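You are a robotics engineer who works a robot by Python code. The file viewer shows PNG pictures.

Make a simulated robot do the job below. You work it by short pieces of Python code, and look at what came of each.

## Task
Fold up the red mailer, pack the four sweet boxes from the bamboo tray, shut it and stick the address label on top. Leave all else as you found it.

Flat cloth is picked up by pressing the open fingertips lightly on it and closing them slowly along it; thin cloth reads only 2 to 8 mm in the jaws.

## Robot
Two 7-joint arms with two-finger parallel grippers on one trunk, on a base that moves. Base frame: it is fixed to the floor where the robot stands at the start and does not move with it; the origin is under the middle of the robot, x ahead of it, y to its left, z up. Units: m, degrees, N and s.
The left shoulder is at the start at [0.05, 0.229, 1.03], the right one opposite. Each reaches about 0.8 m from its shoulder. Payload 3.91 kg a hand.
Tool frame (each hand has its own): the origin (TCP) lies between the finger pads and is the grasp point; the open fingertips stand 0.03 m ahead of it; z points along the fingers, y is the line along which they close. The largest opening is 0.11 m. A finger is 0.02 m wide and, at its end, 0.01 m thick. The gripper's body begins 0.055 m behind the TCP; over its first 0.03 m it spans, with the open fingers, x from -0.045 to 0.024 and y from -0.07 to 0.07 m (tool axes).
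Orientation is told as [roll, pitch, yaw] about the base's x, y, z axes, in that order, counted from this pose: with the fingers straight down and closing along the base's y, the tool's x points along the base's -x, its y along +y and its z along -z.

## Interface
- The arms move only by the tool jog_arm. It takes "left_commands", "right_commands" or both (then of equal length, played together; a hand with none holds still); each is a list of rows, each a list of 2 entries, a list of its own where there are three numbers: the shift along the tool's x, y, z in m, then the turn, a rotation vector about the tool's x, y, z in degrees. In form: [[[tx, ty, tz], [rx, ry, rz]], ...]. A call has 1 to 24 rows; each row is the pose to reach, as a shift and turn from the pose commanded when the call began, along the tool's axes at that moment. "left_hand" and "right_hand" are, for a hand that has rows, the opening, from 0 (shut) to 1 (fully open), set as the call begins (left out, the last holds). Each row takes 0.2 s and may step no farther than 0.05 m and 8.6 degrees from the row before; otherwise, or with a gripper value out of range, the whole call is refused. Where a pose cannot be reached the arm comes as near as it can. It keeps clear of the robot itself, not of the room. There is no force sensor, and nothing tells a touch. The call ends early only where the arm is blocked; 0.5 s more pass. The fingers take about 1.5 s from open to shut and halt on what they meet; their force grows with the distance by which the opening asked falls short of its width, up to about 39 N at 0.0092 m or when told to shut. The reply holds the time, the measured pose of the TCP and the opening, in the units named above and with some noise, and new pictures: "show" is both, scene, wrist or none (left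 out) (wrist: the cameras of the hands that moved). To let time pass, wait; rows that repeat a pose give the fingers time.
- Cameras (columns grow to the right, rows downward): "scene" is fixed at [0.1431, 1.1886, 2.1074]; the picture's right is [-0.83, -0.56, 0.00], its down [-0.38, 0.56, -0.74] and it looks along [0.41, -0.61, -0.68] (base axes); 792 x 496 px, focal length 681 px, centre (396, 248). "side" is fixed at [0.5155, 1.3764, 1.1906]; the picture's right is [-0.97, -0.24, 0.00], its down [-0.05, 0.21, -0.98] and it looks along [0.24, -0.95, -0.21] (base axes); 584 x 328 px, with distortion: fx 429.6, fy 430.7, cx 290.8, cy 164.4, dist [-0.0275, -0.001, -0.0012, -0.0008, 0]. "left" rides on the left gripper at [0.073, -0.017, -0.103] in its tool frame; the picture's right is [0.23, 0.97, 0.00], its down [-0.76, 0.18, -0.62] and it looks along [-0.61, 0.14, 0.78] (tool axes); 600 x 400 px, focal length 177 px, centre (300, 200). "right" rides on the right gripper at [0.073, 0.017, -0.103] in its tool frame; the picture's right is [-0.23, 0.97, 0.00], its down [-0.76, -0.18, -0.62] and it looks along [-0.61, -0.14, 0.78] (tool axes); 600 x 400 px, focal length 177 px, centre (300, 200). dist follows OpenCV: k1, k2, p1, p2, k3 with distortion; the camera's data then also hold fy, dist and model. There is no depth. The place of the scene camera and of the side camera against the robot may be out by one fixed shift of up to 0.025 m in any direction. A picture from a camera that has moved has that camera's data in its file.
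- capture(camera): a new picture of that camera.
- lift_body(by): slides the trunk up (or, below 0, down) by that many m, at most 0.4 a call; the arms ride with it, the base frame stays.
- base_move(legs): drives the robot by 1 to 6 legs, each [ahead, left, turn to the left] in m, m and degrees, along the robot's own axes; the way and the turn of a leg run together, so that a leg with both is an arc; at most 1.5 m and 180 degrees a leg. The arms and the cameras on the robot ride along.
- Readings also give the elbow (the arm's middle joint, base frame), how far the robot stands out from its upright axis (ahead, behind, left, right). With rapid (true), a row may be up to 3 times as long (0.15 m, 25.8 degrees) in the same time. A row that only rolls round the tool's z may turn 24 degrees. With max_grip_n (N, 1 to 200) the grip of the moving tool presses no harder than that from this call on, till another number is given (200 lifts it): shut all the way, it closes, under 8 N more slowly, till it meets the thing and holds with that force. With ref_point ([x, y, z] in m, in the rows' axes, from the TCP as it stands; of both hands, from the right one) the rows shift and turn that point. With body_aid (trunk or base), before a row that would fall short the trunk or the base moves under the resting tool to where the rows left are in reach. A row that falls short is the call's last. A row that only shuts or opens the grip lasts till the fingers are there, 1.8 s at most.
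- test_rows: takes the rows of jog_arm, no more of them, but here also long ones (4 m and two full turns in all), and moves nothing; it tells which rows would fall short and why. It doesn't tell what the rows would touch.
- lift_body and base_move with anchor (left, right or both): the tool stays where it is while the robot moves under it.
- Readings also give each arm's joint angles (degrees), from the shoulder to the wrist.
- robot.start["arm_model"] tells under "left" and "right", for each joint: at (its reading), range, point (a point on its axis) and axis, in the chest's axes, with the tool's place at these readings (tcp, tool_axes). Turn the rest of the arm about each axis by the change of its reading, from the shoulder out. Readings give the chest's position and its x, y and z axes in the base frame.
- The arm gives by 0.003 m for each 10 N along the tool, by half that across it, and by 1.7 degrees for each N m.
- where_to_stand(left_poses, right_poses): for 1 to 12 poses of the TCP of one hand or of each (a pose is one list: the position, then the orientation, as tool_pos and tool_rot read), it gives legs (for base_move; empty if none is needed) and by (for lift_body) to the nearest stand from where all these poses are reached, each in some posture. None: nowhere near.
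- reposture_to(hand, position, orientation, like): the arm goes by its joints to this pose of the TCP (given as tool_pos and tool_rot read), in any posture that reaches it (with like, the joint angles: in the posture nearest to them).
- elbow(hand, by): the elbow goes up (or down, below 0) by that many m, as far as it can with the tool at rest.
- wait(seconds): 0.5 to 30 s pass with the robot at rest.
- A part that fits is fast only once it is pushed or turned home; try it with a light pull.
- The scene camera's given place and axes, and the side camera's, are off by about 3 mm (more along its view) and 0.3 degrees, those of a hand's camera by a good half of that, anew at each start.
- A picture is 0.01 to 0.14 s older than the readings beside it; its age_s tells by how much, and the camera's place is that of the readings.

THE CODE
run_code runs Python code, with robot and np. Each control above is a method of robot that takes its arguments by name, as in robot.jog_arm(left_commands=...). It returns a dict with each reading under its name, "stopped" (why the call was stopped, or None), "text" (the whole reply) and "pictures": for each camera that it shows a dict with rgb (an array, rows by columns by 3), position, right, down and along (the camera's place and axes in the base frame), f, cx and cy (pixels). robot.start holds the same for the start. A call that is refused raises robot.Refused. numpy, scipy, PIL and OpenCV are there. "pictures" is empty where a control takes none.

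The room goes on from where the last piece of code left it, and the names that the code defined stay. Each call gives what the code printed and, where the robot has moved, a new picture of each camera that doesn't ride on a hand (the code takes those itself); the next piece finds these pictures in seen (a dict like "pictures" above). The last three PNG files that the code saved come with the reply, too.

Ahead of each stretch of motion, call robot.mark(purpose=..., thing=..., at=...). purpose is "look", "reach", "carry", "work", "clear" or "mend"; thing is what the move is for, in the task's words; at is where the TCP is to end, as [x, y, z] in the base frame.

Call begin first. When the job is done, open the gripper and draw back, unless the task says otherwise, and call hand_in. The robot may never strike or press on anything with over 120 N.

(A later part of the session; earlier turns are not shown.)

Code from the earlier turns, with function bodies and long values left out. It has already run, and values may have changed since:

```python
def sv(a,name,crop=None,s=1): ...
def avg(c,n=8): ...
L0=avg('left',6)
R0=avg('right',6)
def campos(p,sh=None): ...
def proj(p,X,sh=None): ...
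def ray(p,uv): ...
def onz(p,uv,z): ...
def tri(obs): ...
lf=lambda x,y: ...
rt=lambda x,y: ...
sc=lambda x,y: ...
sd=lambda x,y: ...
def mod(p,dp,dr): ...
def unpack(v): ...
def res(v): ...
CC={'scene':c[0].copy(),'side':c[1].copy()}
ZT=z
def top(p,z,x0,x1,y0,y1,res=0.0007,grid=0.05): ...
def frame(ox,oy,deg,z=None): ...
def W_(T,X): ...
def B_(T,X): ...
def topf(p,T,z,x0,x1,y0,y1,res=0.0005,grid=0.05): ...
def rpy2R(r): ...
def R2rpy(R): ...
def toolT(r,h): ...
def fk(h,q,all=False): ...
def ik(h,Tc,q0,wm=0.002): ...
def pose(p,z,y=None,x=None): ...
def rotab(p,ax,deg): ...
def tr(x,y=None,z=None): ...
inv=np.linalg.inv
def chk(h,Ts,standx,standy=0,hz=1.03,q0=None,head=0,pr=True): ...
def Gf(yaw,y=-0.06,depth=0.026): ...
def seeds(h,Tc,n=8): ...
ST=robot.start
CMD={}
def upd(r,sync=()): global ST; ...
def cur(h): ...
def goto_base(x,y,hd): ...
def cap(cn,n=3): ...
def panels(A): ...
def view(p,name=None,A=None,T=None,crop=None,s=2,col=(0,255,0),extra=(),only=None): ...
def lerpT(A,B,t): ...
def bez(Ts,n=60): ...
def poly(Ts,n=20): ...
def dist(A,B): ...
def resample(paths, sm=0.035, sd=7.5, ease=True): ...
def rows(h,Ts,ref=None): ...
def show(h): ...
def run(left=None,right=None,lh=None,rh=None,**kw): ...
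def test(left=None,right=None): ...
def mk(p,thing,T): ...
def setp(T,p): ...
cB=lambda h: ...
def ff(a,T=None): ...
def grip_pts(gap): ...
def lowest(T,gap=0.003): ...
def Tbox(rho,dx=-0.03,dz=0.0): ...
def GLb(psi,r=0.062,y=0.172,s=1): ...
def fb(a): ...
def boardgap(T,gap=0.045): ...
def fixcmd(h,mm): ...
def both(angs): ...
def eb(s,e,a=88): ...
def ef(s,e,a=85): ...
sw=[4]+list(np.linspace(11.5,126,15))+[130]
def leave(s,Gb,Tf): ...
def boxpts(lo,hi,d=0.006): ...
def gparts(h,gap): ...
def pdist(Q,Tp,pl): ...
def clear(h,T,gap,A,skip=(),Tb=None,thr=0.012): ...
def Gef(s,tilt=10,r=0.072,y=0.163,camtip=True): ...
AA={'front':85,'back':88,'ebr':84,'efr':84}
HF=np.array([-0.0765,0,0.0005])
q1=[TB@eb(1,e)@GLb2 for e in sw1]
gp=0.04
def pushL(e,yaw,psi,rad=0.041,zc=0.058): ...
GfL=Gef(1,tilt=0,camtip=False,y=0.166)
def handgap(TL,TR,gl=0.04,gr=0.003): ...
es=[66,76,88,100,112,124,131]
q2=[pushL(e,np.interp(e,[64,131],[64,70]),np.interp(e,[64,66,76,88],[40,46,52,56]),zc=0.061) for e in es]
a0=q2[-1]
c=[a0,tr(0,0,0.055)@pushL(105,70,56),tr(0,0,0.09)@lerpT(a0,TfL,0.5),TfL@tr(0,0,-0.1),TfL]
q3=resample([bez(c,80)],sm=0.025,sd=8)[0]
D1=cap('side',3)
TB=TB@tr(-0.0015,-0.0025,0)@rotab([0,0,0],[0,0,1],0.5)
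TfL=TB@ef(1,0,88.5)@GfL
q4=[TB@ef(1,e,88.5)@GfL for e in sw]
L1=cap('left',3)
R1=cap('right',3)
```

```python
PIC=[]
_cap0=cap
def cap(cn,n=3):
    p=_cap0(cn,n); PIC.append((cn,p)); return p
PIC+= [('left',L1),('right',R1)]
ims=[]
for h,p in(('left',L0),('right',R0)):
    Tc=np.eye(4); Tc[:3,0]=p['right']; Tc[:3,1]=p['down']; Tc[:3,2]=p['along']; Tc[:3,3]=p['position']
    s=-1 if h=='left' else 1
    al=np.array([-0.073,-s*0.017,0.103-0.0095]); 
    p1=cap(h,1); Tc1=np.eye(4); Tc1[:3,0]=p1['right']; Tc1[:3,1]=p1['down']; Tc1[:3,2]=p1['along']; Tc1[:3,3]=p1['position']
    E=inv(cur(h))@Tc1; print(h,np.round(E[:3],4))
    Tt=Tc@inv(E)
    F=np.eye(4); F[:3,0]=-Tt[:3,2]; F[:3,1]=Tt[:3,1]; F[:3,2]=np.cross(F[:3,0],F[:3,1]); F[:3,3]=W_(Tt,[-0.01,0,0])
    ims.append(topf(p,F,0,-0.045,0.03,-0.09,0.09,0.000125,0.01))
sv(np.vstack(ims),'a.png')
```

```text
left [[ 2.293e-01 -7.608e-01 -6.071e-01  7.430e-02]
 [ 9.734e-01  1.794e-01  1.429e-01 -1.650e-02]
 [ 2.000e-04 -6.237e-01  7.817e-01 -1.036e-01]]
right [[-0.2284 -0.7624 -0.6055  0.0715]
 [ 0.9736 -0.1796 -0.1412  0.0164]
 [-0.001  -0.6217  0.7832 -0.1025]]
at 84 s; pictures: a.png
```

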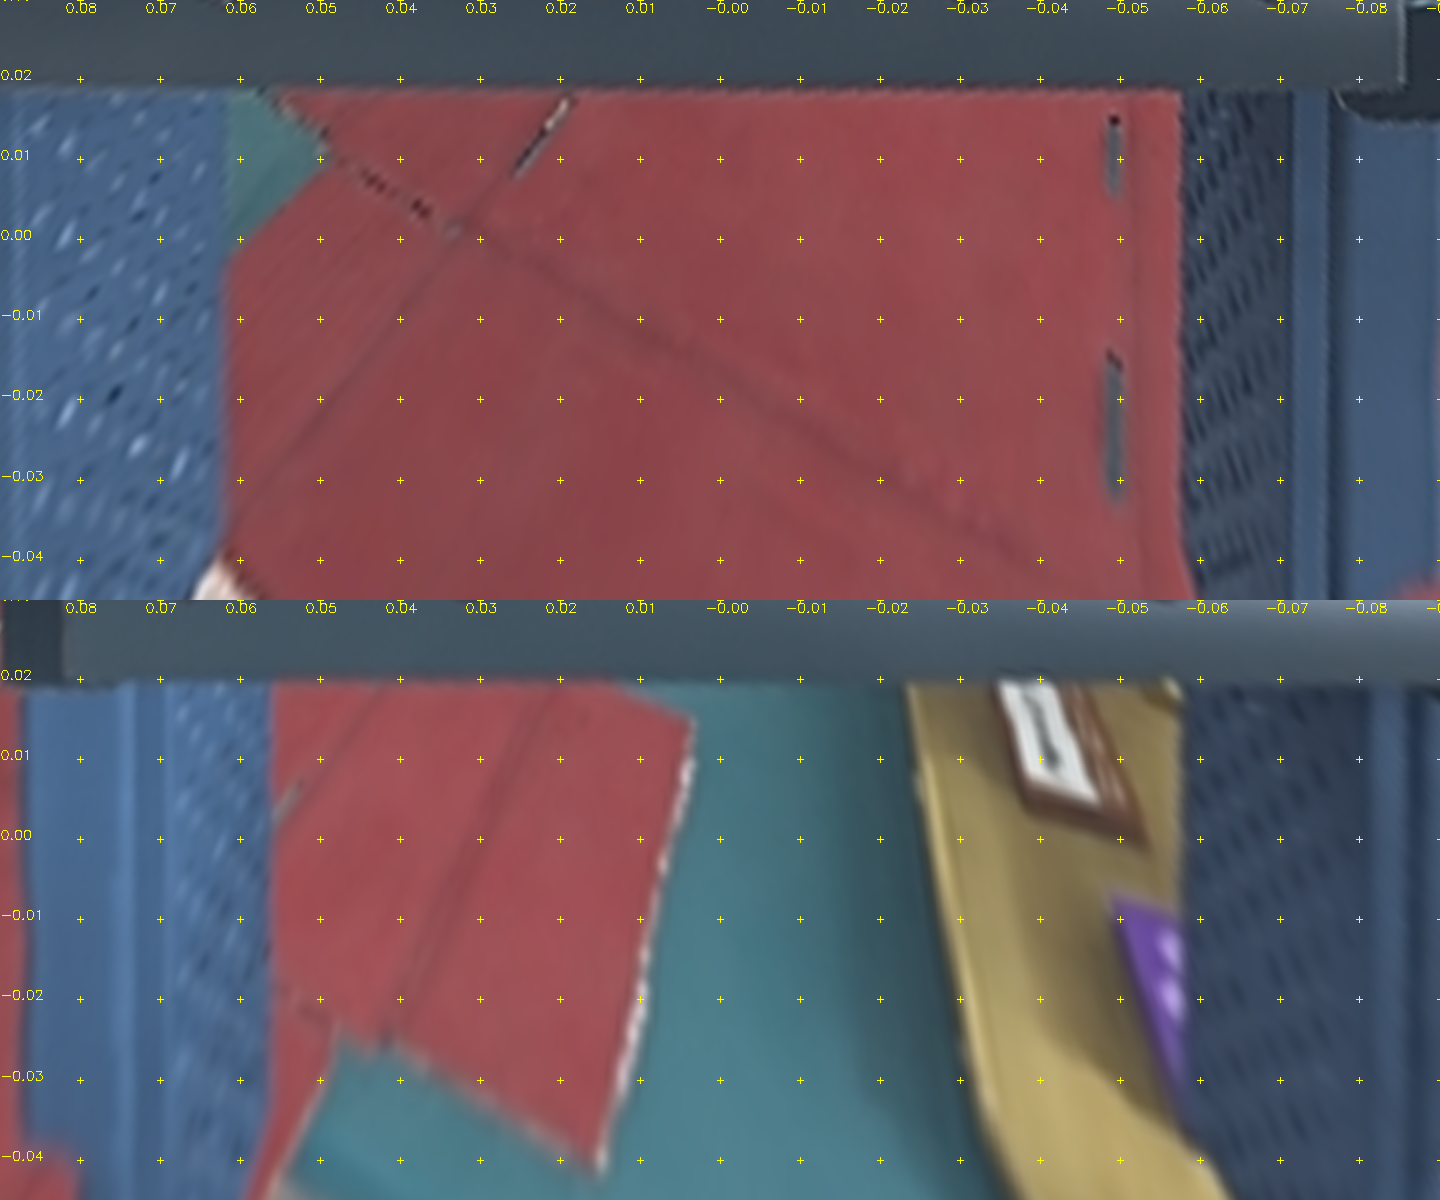

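```python
def avg(c,n=8):
    ps=[robot.capture(camera=c)['pictures'][c] for i in range(n)]
    p=dict(ps[-1]); p['rgb']=np.clip(np.mean([q['rgb'].astype(np.float32) for q in ps],0),0,255).round().astype(np.uint8)
    p['spread']=np.std([q['position'] for q in ps],0)
    for k in('position','right','down','along'): p[k]=np.mean([q[k] for q in ps],0)
    return p
def cap(cn,n=4):
    p=avg(cn,n)
    if cn in CC: p=mod(p,CC[cn][:3],CC[cn][3:])
    if cn=='left':
        xt=0.228*p['right']-0.7615*p['down']-0.607*p['along']; p['position']=p['position']-0.002*xt
    PIC.append((cn,p)); return p
print(cap('left',6)['spread'])
TB=TB@tr(0,0.003,0)
G=inv(rotab(HF,[0,1,0],88.5))@inv(TB)@CMD['right']
def PS(s,y,z,al,gap=0.0,x=0.0):
    a=np.radians(al); zt=np.array([0,-s*np.sin(a),-np.cos(a)]); u=np.array([0,-s*np.cos(a),np.sin(a)])
    return TB@pose(np.array([x,s*y,z])-0.03*zt-(gap/2+0.01)*u,zt,x=[-1,0,0])
def arcA(s):
    ph=np.array([7.5,13,20,27,35,43,51,59,67,75,83,90]); Rc=np.interp(ph,[7.5,20,35,50,65,80,90],[.152,.150,.144,.134,.124,.118,.117]); al=np.interp(ph,[7.5,25,50,65,80,90],[50,56,56,48,38,32])
    return ph,[PS(s,0.1215+r*np.cos(np.radians(p)),r*np.sin(np.radians(p)),a) for p,r,a in zip(ph,Rc,al)]
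def cB_(b,d):
    b=np.radians(b); return np.array([0.121-0.007*np.sin(b/2),0.080+0.007*np.cos(b/2)])+d*np.array([-np.sin(b),np.cos(b)])+0.0015*np.array([np.cos(b),np.sin(b)])
def Rroll(s,rho): return TB@rotab([0,-s*0.132,0],[s,0,0],rho)
a0=CMD['left']; preS=PS(1,0.305,0.021,50)
c=[a0,tr(0,0,0.06)@TB@ef(1,110,88.5)@GfL,PS(1,0.17,0.15,8,x=-0.03),PS(1,0.33,0.13,42),PS(1,0.325,0.04,50),preS]
pl=bez(c,100)
pr=[ff(88.5,Rroll(1,4.5*t)) for t in np.clip(np.linspace(-0.8,1.2,101),0,1)]
l1,r1=resample([pl,pr],sm=0.035,sd=8)
for T in l1: print(np.round(B_(TB,W_(T,[0,0,.03])),3),clear('left',T,0.03,AA))
ph,lA=arcA(1)
for p,T in zip(ph,lA): print(p,clear('left',T,0.0,{**AA,'ol':p+(2 if p<35 else 0),'ebl':90,'efl':90}),end=' ')
gp=0.052
bs=[15,30,45,60,75]
lB=[PS(1,*cB_(b,np.interp(b,[0,90],[.03,.036])),np.interp(b,[0,90],[32,4]),gp) for b in bs]
lC=[PS(1,0.080,z,0,gp) for z in(.08,.05,.02)]
print()
for b,T in zip(bs,lB): print(b,clear('left',T,gp,{**AA,'ol':90,'sl':b/2,'il':b/2,'ebl':90,'efl':90}),round(handgap(T,ff(88.5),gp),3))
print(handgap(lC[-1],ff(88.5),gp))
r=test(left=l1[::2]+[preS]+lA[::2]+lB[::2]+lC)
```

```text
[0. 0. 0.]
[-0.04   0.089  0.054] ['f+-efl 2', 'f--front 8']
[-0.037  0.103  0.075] ['f+-efl -1']
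[-0.034  0.125  0.092] []
[-0.03   0.153  0.104] []
[-0.026  0.182  0.11 ] []
[-0.021  0.212  0.111] []
[-0.016  0.242  0.106] []
[-0.011  0.27   0.096] []
[-0.007  0.295  0.081] []
[-0.003  0.313  0.058] []
[-0.     0.319  0.028] ['f+-table 11']
[-0.     0.311  0.013] ['f+-table -4']
7.5 ['f+-il 7', 'f+-table 6', 'f--il -1'] 13.0 ['f+-il 9', 'f--il -0'] 20.0 ['f+-il 11', 'f--il 2'] 27.0 ['f--il 3'] 35.0 ['f+-il 9', 'f--il -1'] 43.0 ['f+-il 9', 'f--il -1'] 51.0 ['f+-il 9', 'f--il -0'] 59.0 ['f+-il 9', 'f--il -0'] 67.0 ['f+-il 9', 'f--il 0'] 75.0 ['f+-il 9', 'f--il 0'] 83.0 ['f+-il 9', 'f--il 0'] 90.0 ['f+-il 8', 'f--il 0'] 
15 ['f--il 2'] 0.162
30 ['f--il 2'] 0.149
45 ['f--il 2'] 0.133
60 ['f--il 2'] 0.12
75 ['f--il 2'] 0.109
0.10314493442832143
left hand would fall short: row 6, 7, 8, 9, 10, 11 (row 6: joint 7 at its end (1 is at the shoulder); short by 0.041 m and 8.0 degrees; another posture of the arm reaches the last pose; with body_aid the robot looks for a place from which the rows are in reach)
at 84 s; pictures: scene, side
```

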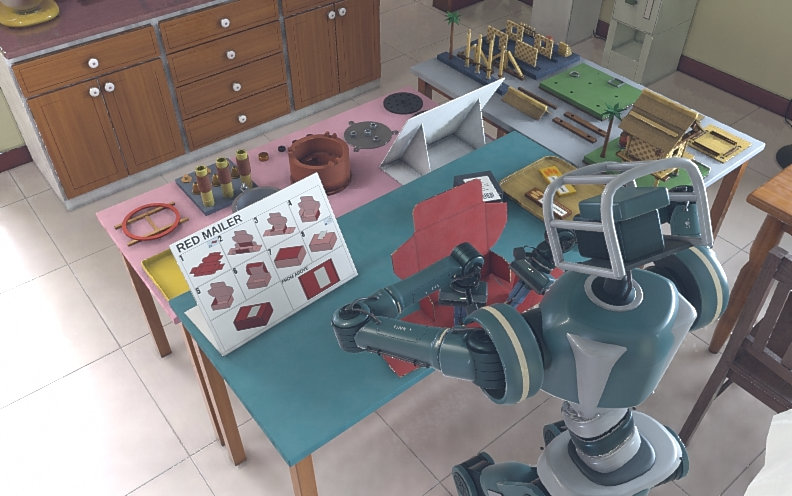

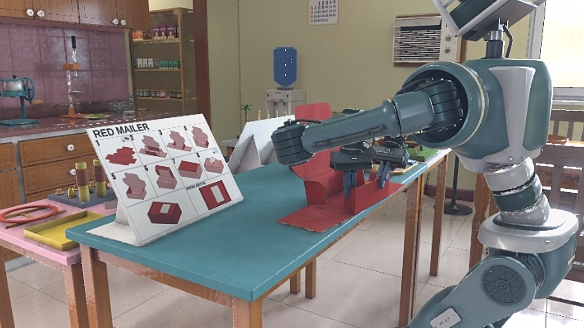

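```python
def PS(s,y,z,al,gap=0.0,x=0.0,roll=0.0):
    a=np.radians(al); zt=np.array([0,-s*np.sin(a),-np.cos(a)]); u=np.array([0,-s*np.cos(a),np.sin(a)]); r=np.radians(roll)
    ext=(gap/2+0.01)*np.cos(r)+0.01*np.sin(r)*(1-0.25*np.sin(2*r))
    return TB@pose(np.array([x,s*y,z])-0.03*zt-ext*u,zt,x=np.array([-1,0,0])*np.cos(r)+u*np.sin(r))
def arcA(s,r0):
    ph=np.array([7.5,13,20,27,35,43,51,59,67,75,83,90]); Rc=np.interp(ph,[7.5,20,35,50,65,80,90],[.152,.150,.144,.134,.124,.118,.117]); al=np.interp(ph,[7.5,25,50,65,80,90],[50,56,56,48,38,32])
    ro=np.interp(ph,[20,90],[r0,0]); zz=np.maximum(Rc*np.sin(np.radians(ph)),0.0235)
    return ph,[PS(s,0.1215+r*np.cos(np.radians(p)),z,a,roll=o) for p,r,a,o,z in zip(ph,Rc,al,ro,zz)]
for r0 in(35,50):
    preS=PS(1,0.305,0.025,50,roll=r0)
    c=[a0,tr(0,0,0.06)@TB@ef(1,110,88.5)@GfL,PS(1,0.17,0.15,8,x=-0.03,roll=r0*.4),PS(1,0.33,0.13,42,roll=r0),PS(1,0.325,0.045,50,roll=r0),preS]
    l1,r1=resample([bez(c,100),pr],sm=0.035,sd=8)
    ph,lA=arcA(1,r0)
    print(r0,[np.round(dist(a,b),3) for a,b in zip(lA[:-1],lA[1:])])
    r=test(left=l1[::2]+[preS]+lA[::2]+lB[::2]+lC)
    q=np.array(ST['left_joint angles']); Cc=np.eye(4); Cc[:3,:3]=np.array(ST['chest axes']).T; Cc[:3,3]=ST['chest position']
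    print(clear('left',preS,0,AA),clear('left',lA[0],0,AA))
```

```text
35 [array([0.01 , 1.886]), array([0.017, 2.4  ]), array([0.017, 3.897]), array([0.021, 4.   ]), array([0.021, 4.   ]), array([0.02 , 4.035]), array([0.021, 5.848]), array([0.02 , 6.045]), array([0.019, 6.666]), array([0.019, 6.507]), array([0.016, 5.467])]
every row is in reach
['f+-table 5', 'f--table 11'] ['f+-il 4', 'f+-table 4', 'f--il 7', 'f--table 10']
50 [array([0.01 , 1.886]), array([0.017, 2.4  ]), array([0.017, 5.286]), array([0.02 , 5.714]), array([0.02 , 5.714]), array([0.02 , 5.739]), array([0.021, 7.13 ]), array([0.02 , 7.293]), array([0.02 , 7.815]), array([0.019, 7.68 ]), array([0.017, 6.529])]
every row is in reach
['f+-table 5', 'f--table 10'] ['f+-il 4', 'f+-table 4', 'f--il 5', 'f--table 8']
at 84 s; pictures: scene, side
```

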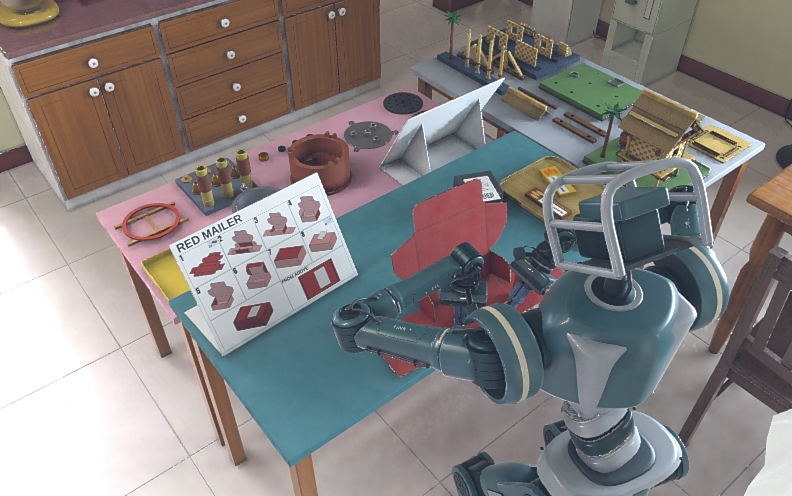

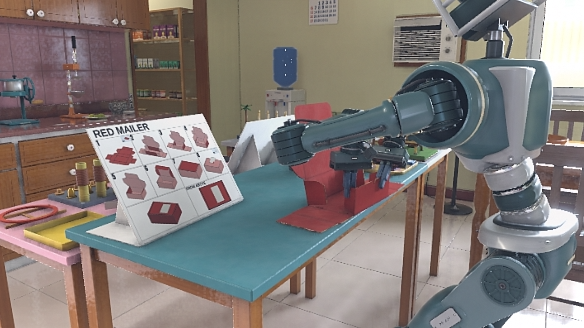

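```python
r0=45
preS=PS(1,0.305,0.0265,50,roll=r0)
c=[a0,tr(0,0,0.06)@TB@ef(1,110,88.5)@GfL,PS(1,0.17,0.15,8,x=-0.03,roll=r0*.4),PS(1,0.33,0.13,42,roll=r0),PS(1,0.325,0.045,50,roll=r0),preS]
pr=[ff(88.5,Rroll(1,5*t)) for t in np.clip(np.linspace(-0.6,1.3,101),0,1)]
l1,r1=resample([bez(c,100),pr],sm=0.035,sd=8)
mk('reach','left side wall of the red mailer',preS)
run(left=[a0]+l1[:4],lh=0.27)
L1=cap('left'); view(L1,'a.png',AA,s=2)
run(left=l1[4:],right=r1[4:],lh=0,max_grip_n=38)
L1=cap('left'); view(L1,'b.png',AA,Rroll(1,5),s=2)
D1=cap('side'); view(D1,'c.png',AA,Rroll(1,5),crop=(220,90,420,250),s=6)
```

```text
left B [-0.0328  0.1338  0.1243] z [-0.01 -0.07 -1.  ] x [-0.97  0.24 -0.01] gap 0.0295 dev(B)mm [0.4 2.2 0.1] [ 0.  -0.3 -0.1] q [70.4, 49.7, -70.4, 126.6, -96.6, 96.8, -108.4] elb [-0.08  0.44  0.26]
left B [0.0014 0.338  0.0362] z [-0.   -0.77 -0.64] x [-0.71 -0.45  0.54] gap 0.0 dev(B)mm [ 1.4  2.  -0.1] [0.1 0.1 0.3] q [43.3, 90.1, -74.9, 99.5, -35.0, 54.5, -148.7] elb [-0.24  0.56  0.31]
right B [-0.0784 -0.0614  0.0783] z [ 0.02  0.68 -0.73] x [-0.01  0.73  0.68] gap 0.0027 dev(B)mm [ 0.3 -1.5  0.6] [ 0.3 -0.2  0.2] q [78.4, 47.3, -98.5, 119.1, -79.5, 42.3, -40.7] elb [-0.23 -0.44  0.28]
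at 88 s; pictures: scene, side, a.png, b.png, c.png
```

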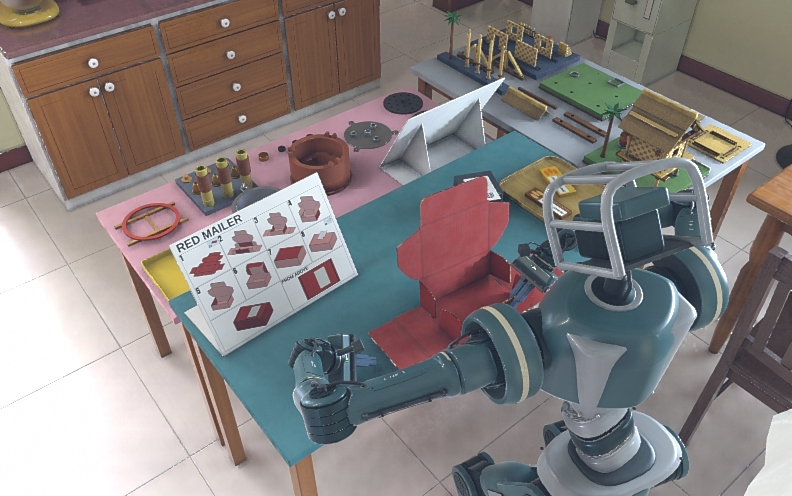

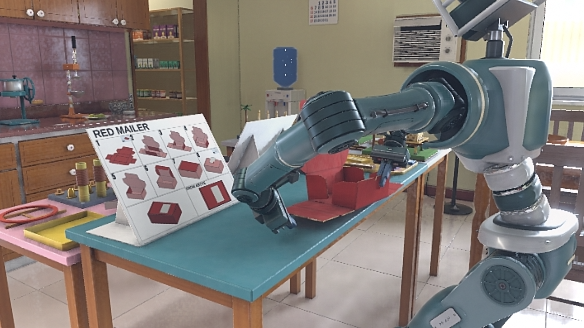

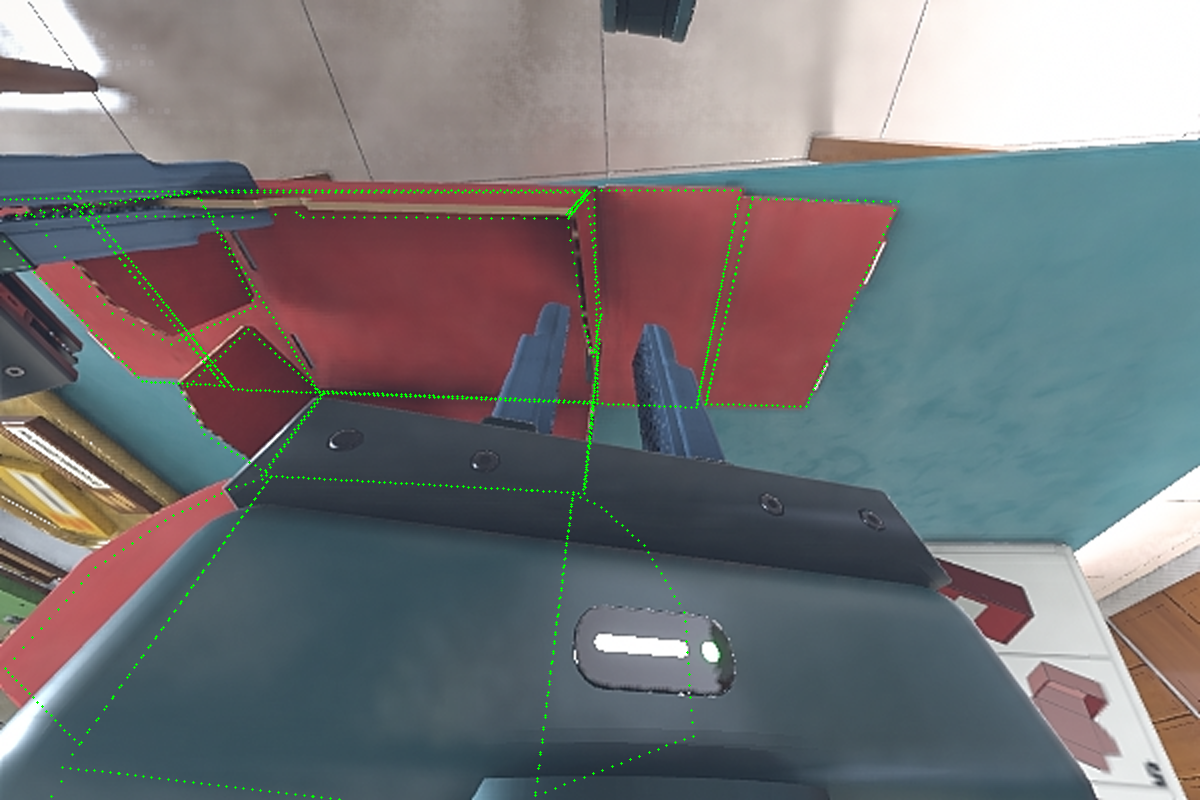

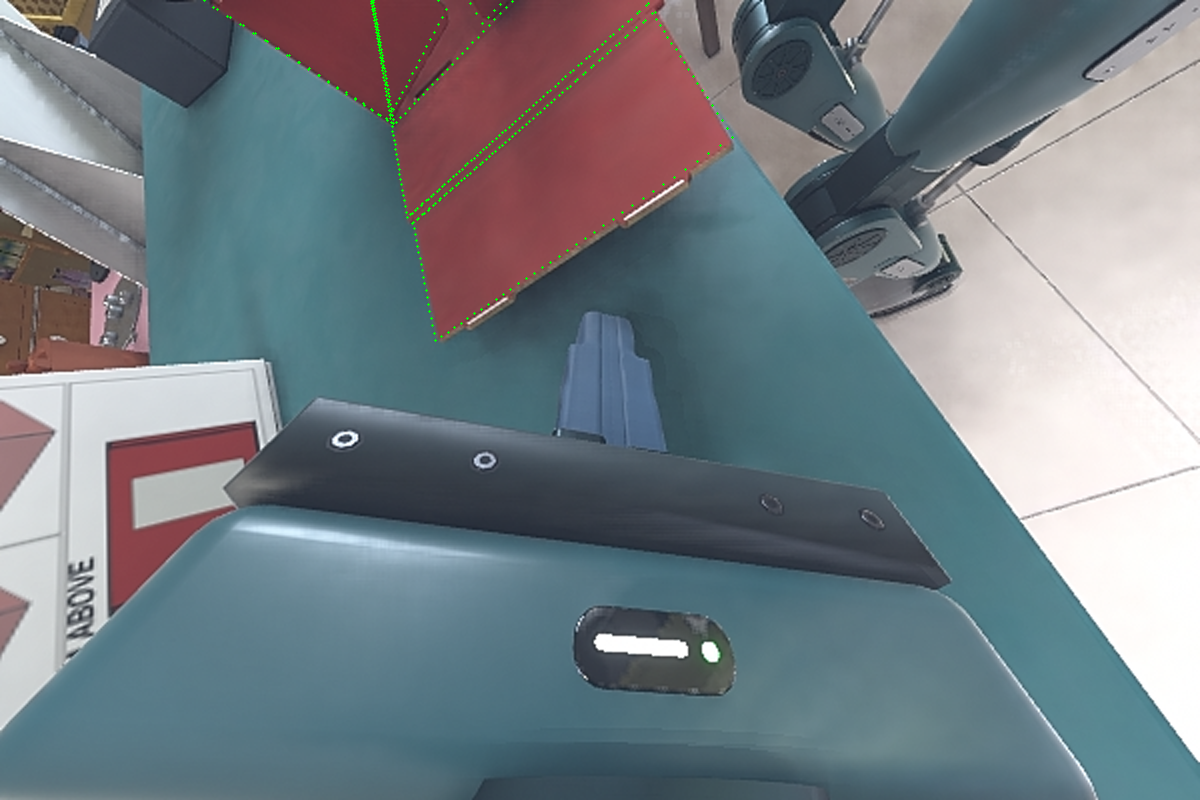

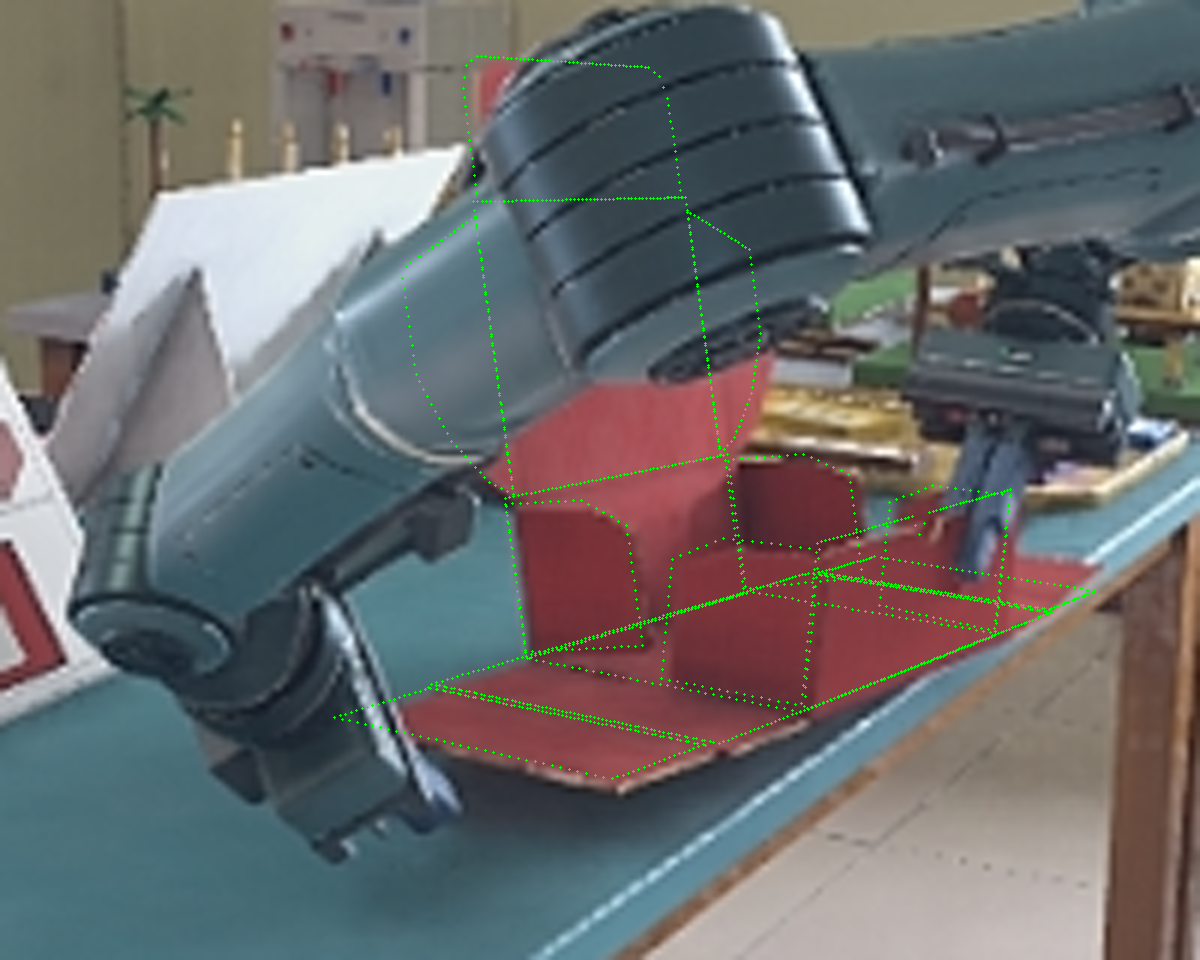

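```python
fixcmd('left',[1.0,2.0,0])
ph,lA=arcA(1,r0)
lA=[PS(1,0.290,0.0265,50,roll=r0),PS(1,0.272,0.027,50,roll=r0)]+lA[1:]
phs=[5,7.5]+list(ph[1:])
rA=[ff(88.5,Rroll(1,p)) for p in np.interp(phs,[7.5,13,35],[5,4.5,0])]
mk('work','left side wall of the red mailer',lA[-1])
k=11
run(left=lA[:k],right=rA[:k]); print(phs[k-1])
A1={**AA,'ol':phs[k-1],'ebl':88,'efl':88}
L1=cap('left'); view(L1,'b.png',A1,s=2)
D1=cap('side'); view(D1,'c.png',A1,crop=(220,90,420,250),s=6)
S1=cap('scene'); view(S1,'a.png',A1,crop=(350,170,580,380),s=5)
```

```text
left B [-0.0004  0.1784  0.1316] z [ 0.   -0.66 -0.75] x [-0.99 -0.12  0.11] gap 0.0 dev(B)mm [-0.4 -2.5  0.7] [-0.1 -0.   0.4] q [65.0, 78.2, -72.0, 123.2, -70.5, 54.7, -124.6] elb [-0.19  0.54  0.29]
right B [-0.0784 -0.0553  0.0724] z [ 0.03  0.62 -0.79] x [-0.01  0.79  0.62] gap 0.0027 dev(B)mm [ 0.3 -1.9  1.2] [-0.2  0.2  0.2] q [81.4, 44.5, -100.2, 120.2, -85.3, 44.4, -32.5] elb [-0.22 -0.43  0.28]
75.0
at 91 s; pictures: scene, side, b.png, c.png, a.png
```

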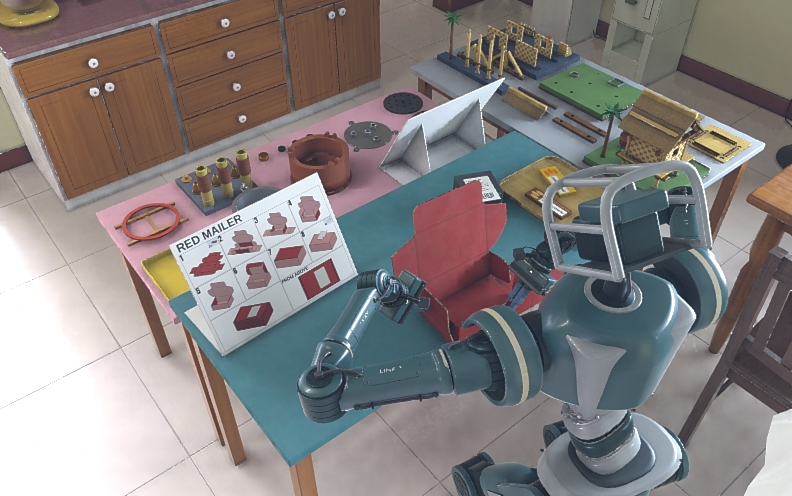

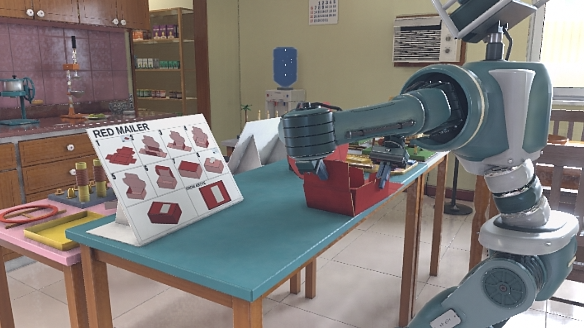

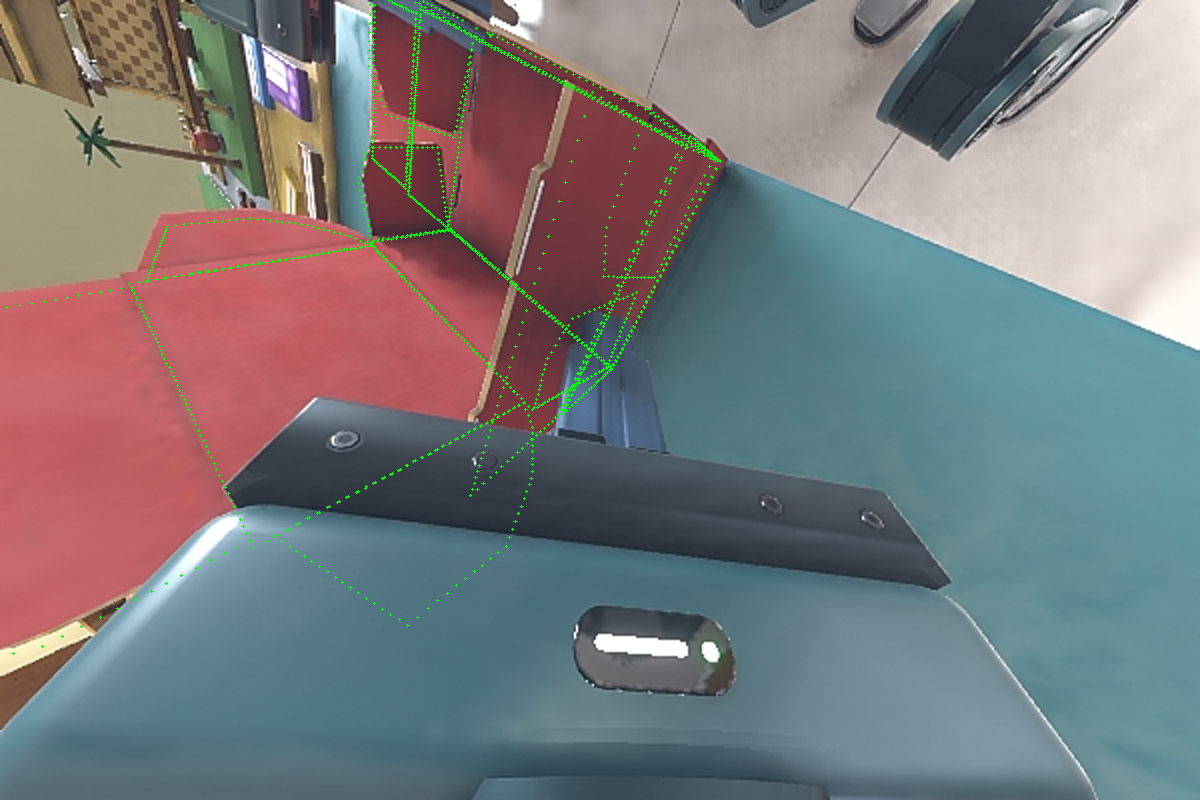

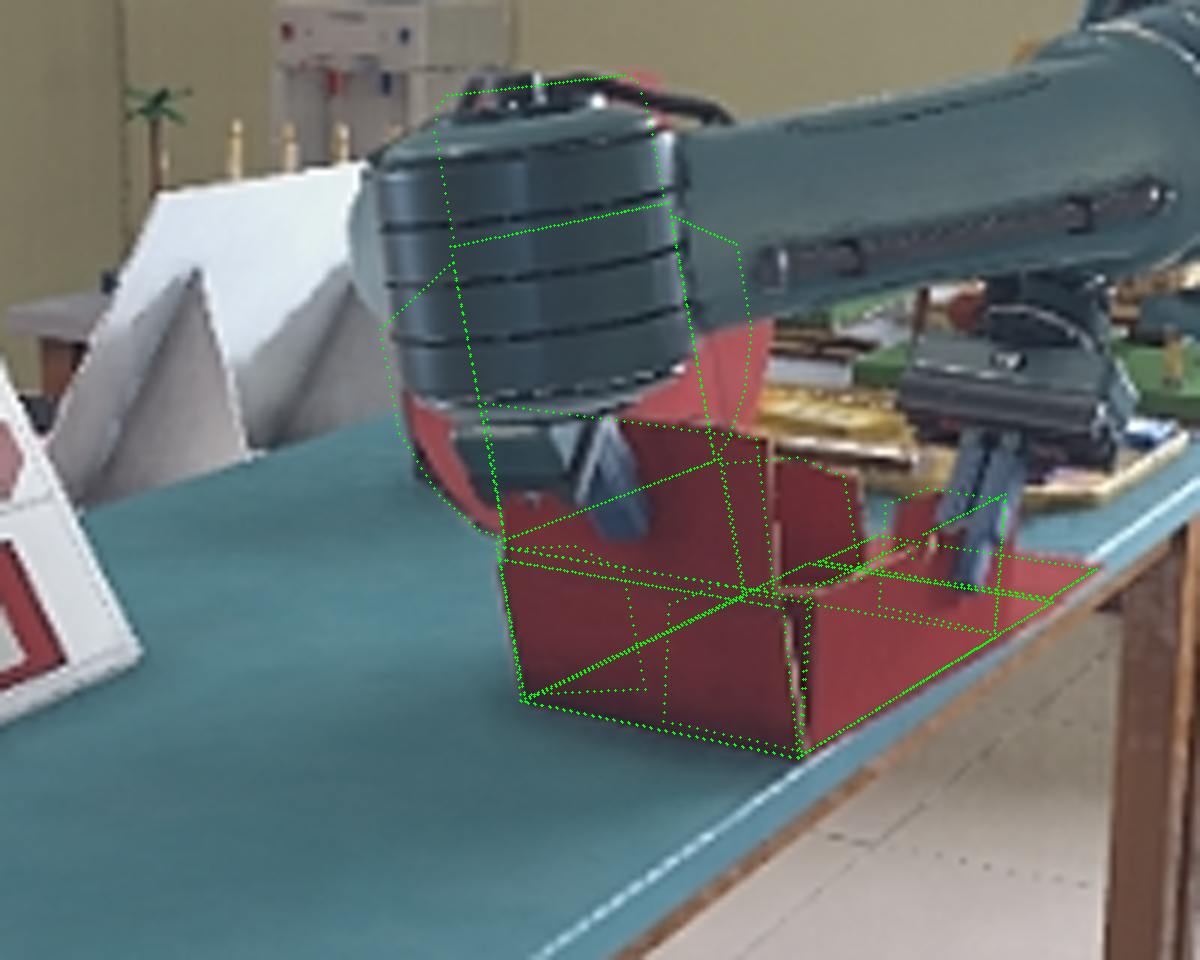

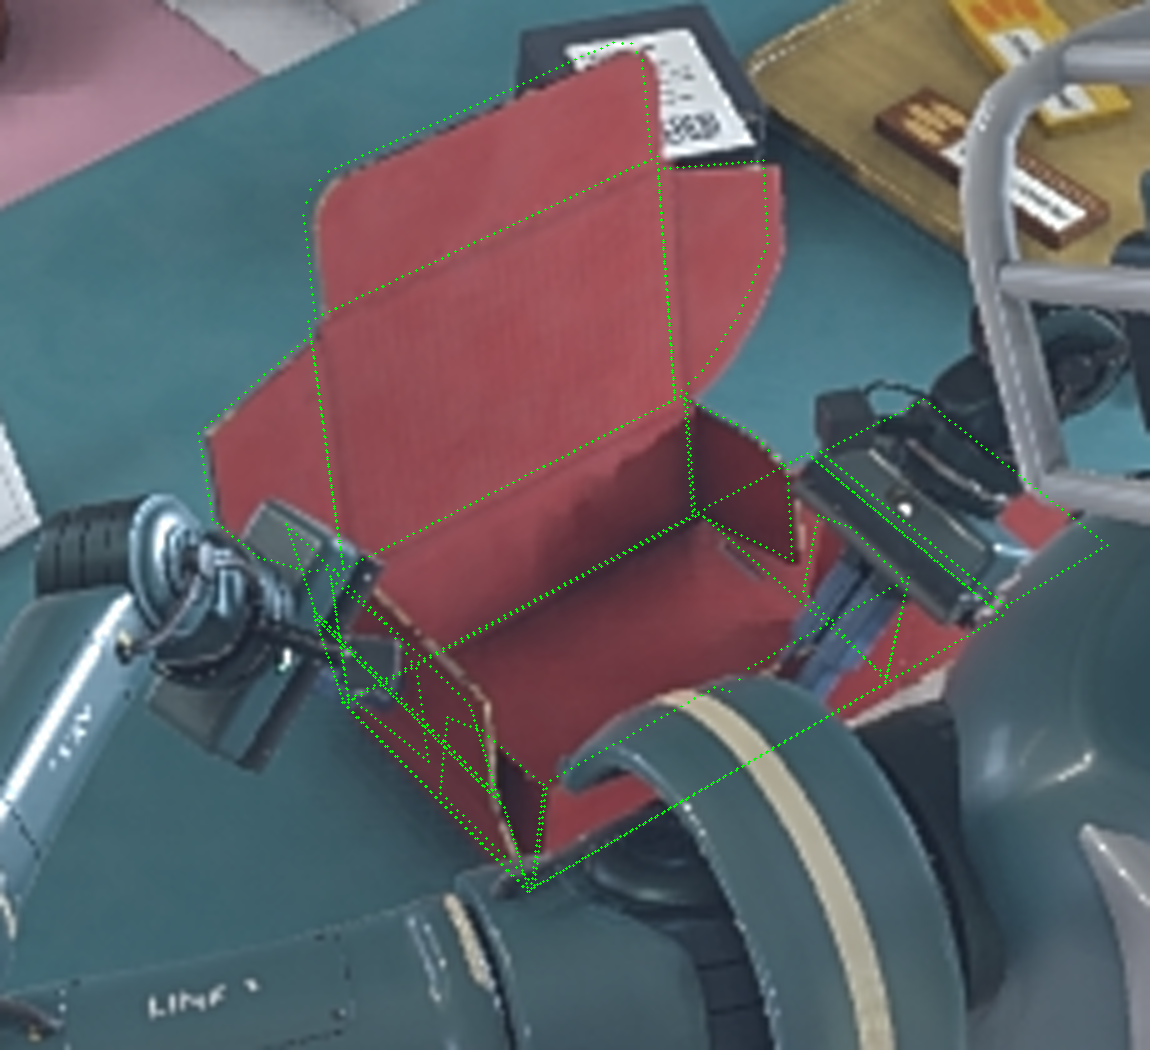

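```python
fixcmd('left',[0,-1.5,0]); fixcmd('right',[0,-1.2,0.6])
gp=0.052
def PB(s,b,gap): return PS(s,*cB_(b,np.interp(b,[0,90],[.032,.037])),np.interp(b,[0,90],[32,2]),gap)
run(left=lA[k:]+[PB(1,15,0)])
t0=CMD['left']; t1=PB(1,55,gp)
run(left=[lerpT(t0,t1,t) for t in(.33,.67,1)]+[PB(1,70,gp),PB(1,82,gp)],lh=gp/0.11)
A1={**AA,'back':82,'ol':90,'ebl':90,'efl':90,'sl':41,'il':41}
L1=cap('left'); view(L1,'b.png',A1,s=2); view(L1,'a.png',None,crop=(170,40,400,240),s=5)
D1=cap('side'); view(D1,'c.png',A1,crop=(220,90,420,250),s=6)
```

```text
left B [-0.0002  0.1356  0.1405] z [ 0.01 -0.45 -0.89] x [-1.   -0.   -0.01] gap 0.0 dev(B)mm [-0.2  0.  -0.7] [-0.  -0.4  0. ] q [73.2, 63.9, -72.9, 124.4, -86.1, 70.3, -110.8] elb [-0.12  0.49  0.28]
left B [-0.0008  0.1169  0.1201] z [ 0.01 -0.08 -1.  ] x [-1.   -0.   -0.01] gap 0.0517 dev(B)mm [-0.8 -1.8  1.3] [-0.3 -0.5 -0.2] q [79.7, 47.1, -80.2, 119.3, -94.8, 90.8, -97.3] elb [-0.06  0.43  0.28]
at 94 s; pictures: scene, side, b.png, a.png, c.png
```

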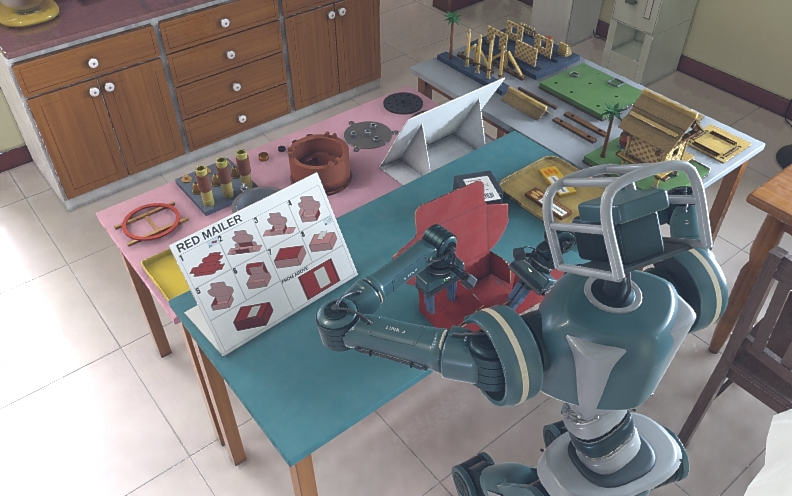

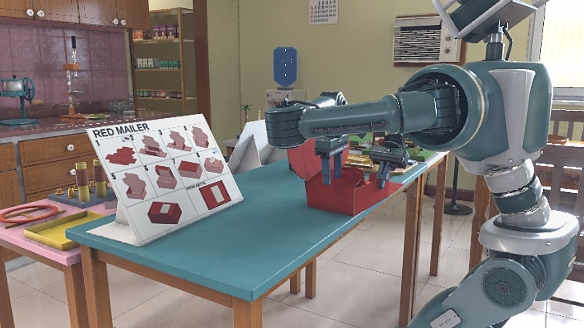

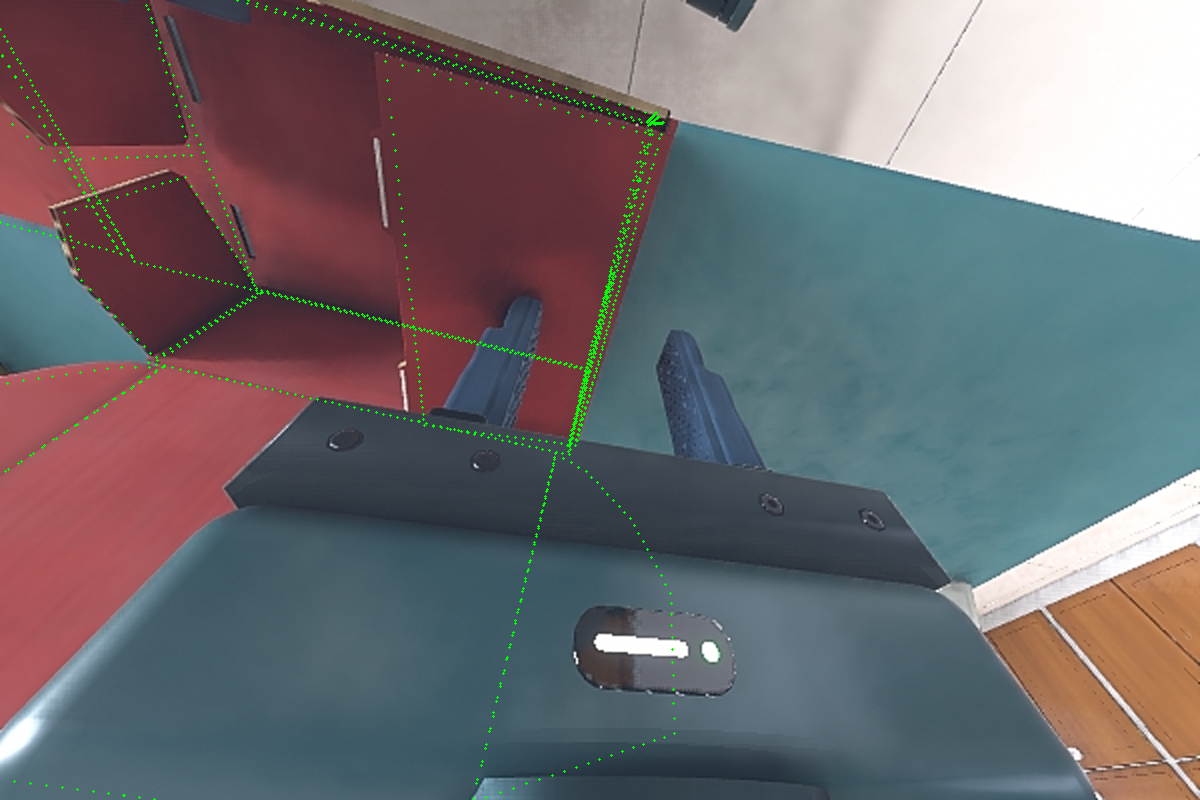

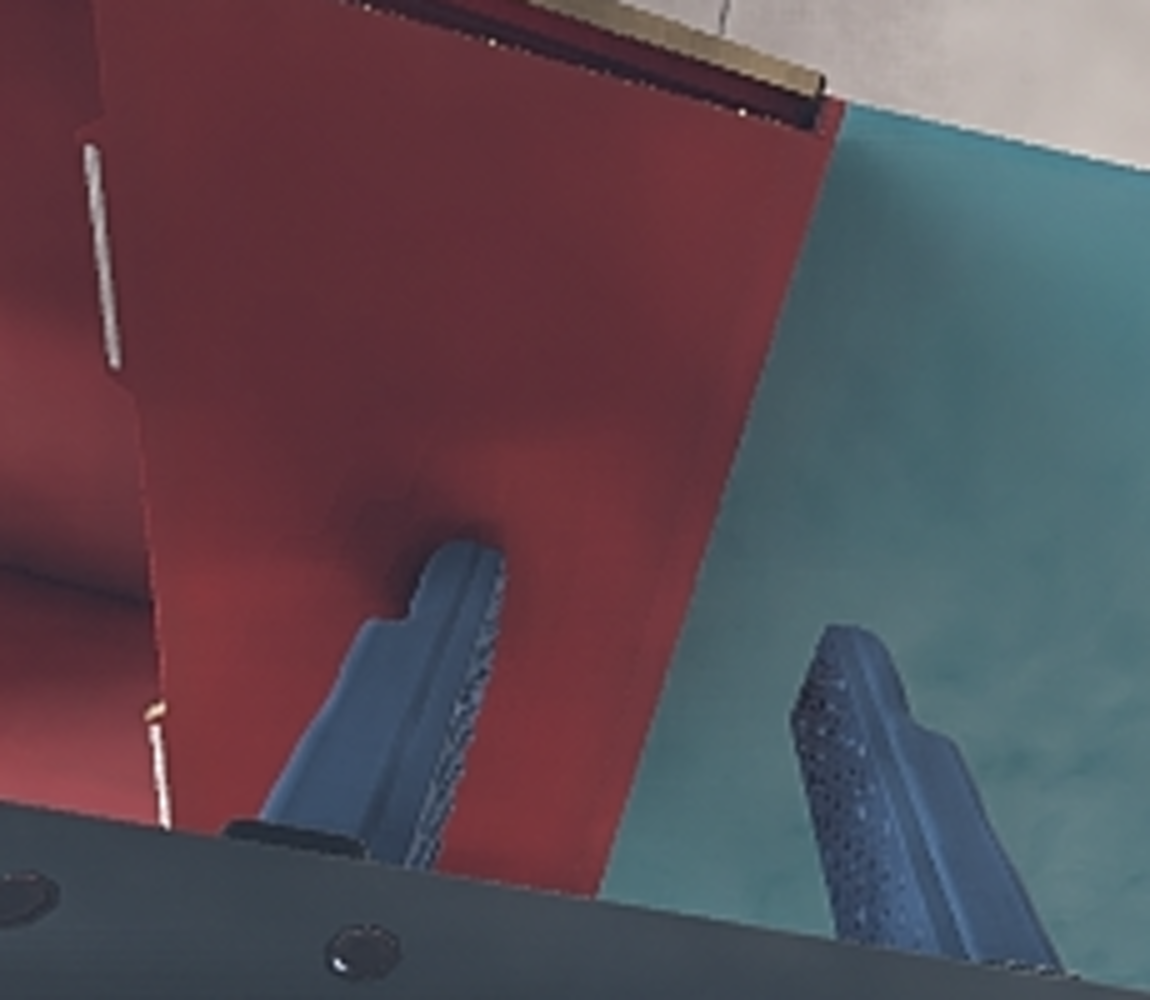

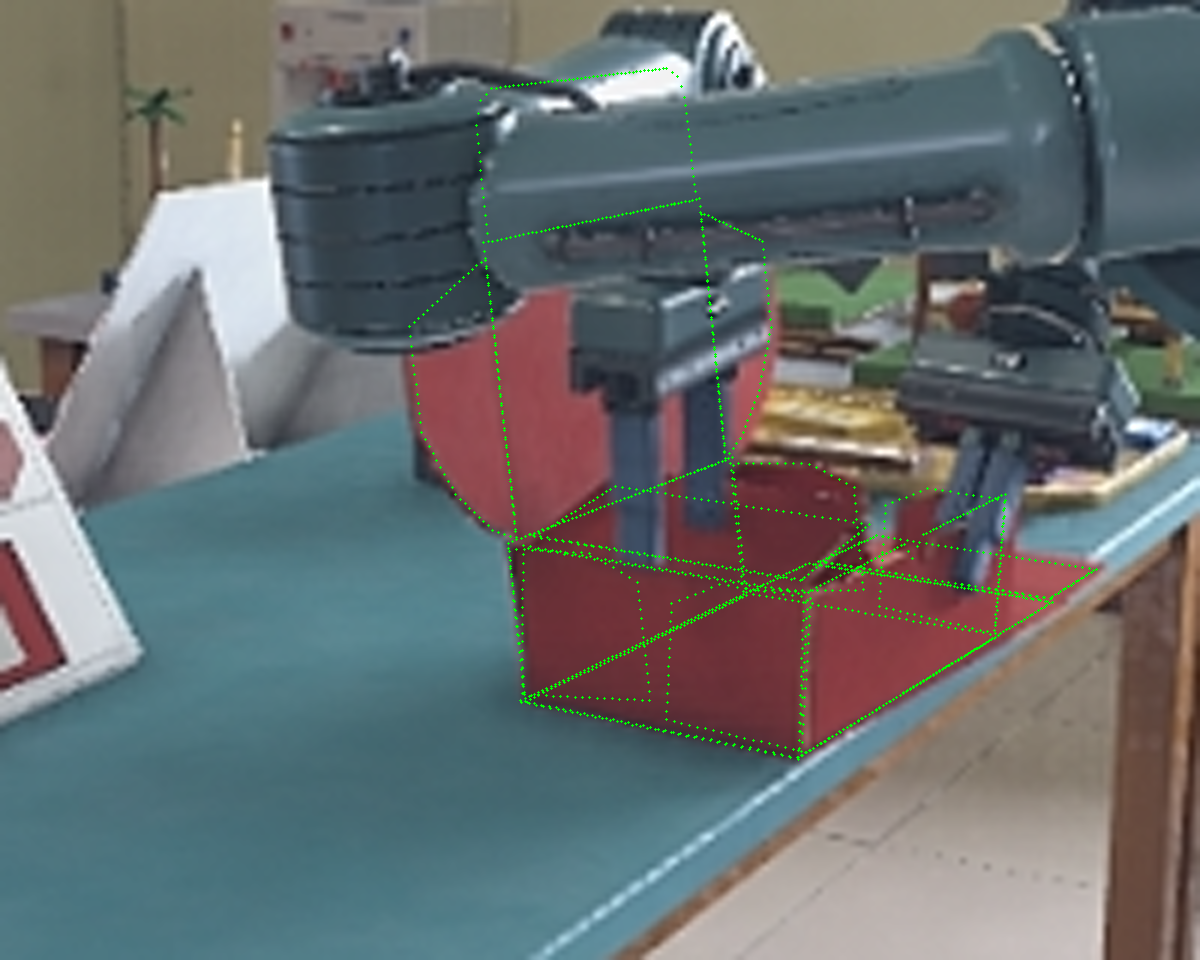

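```python
for uv in((845,103),(598,897),(825,78)):
    print([np.round(B_(TB,onz(L1,np.array([170,40])+np.array(uv)/5,ZT+z)),4) for z in(0.078,0.083)])
```

```text
[array([-0.0775,  0.1244,  0.078 ]), array([-0.0773,  0.1239,  0.083 ])]
[array([0.0714, 0.1211, 0.078 ]), array([0.0664, 0.1208, 0.083 ])]
[array([-0.0793,  0.121 ,  0.078 ]), array([-0.0791,  0.1207,  0.083 ])]
at 94 s; pictures: none, as the robot has not moved
```

```python
def PV(s,yc,ztip,x=0.0): return TB@pose([x,s*yc,ztip+0.03],[0,0,-1],x=[-1,0,0])
fixcmd('left',[-0.4,-1.0,0.5])
run(left=[PV(1,0.113,0.085),PV(1,0.110,0.075),PV(1,0.109,0.062),PV(1,0.108,0.048),PV(1,0.108,0.036)],lh=0.037/0.11)
A1={**AA,'back':84,'ol':90,'ebl':90,'efl':90,'sl':77,'il':77}
L1=cap('left'); view(L1,'b.png',A1,s=2); view(L1,'a.png',None,crop=(170,0,400,230),s=5)
R1=cap('right'); view(R1,'c.png',None,crop=(240,0,520,150),s=4)
```

```text
left B [0.0012 0.1069 0.0676] z [ 0.   -0.01 -1.  ] x [-1. -0. -0.] gap 0.0367 dev(B)mm [ 1.2 -1.1  1.6] [ 0.5 -0.  -0.1] q [75.7, 42.3, -85.3, 115.3, -101.6, 89.6, -96.3] elb [-0.05  0.4   0.26]
at 95 s; pictures: scene, side, b.png, a.png, c.png
```

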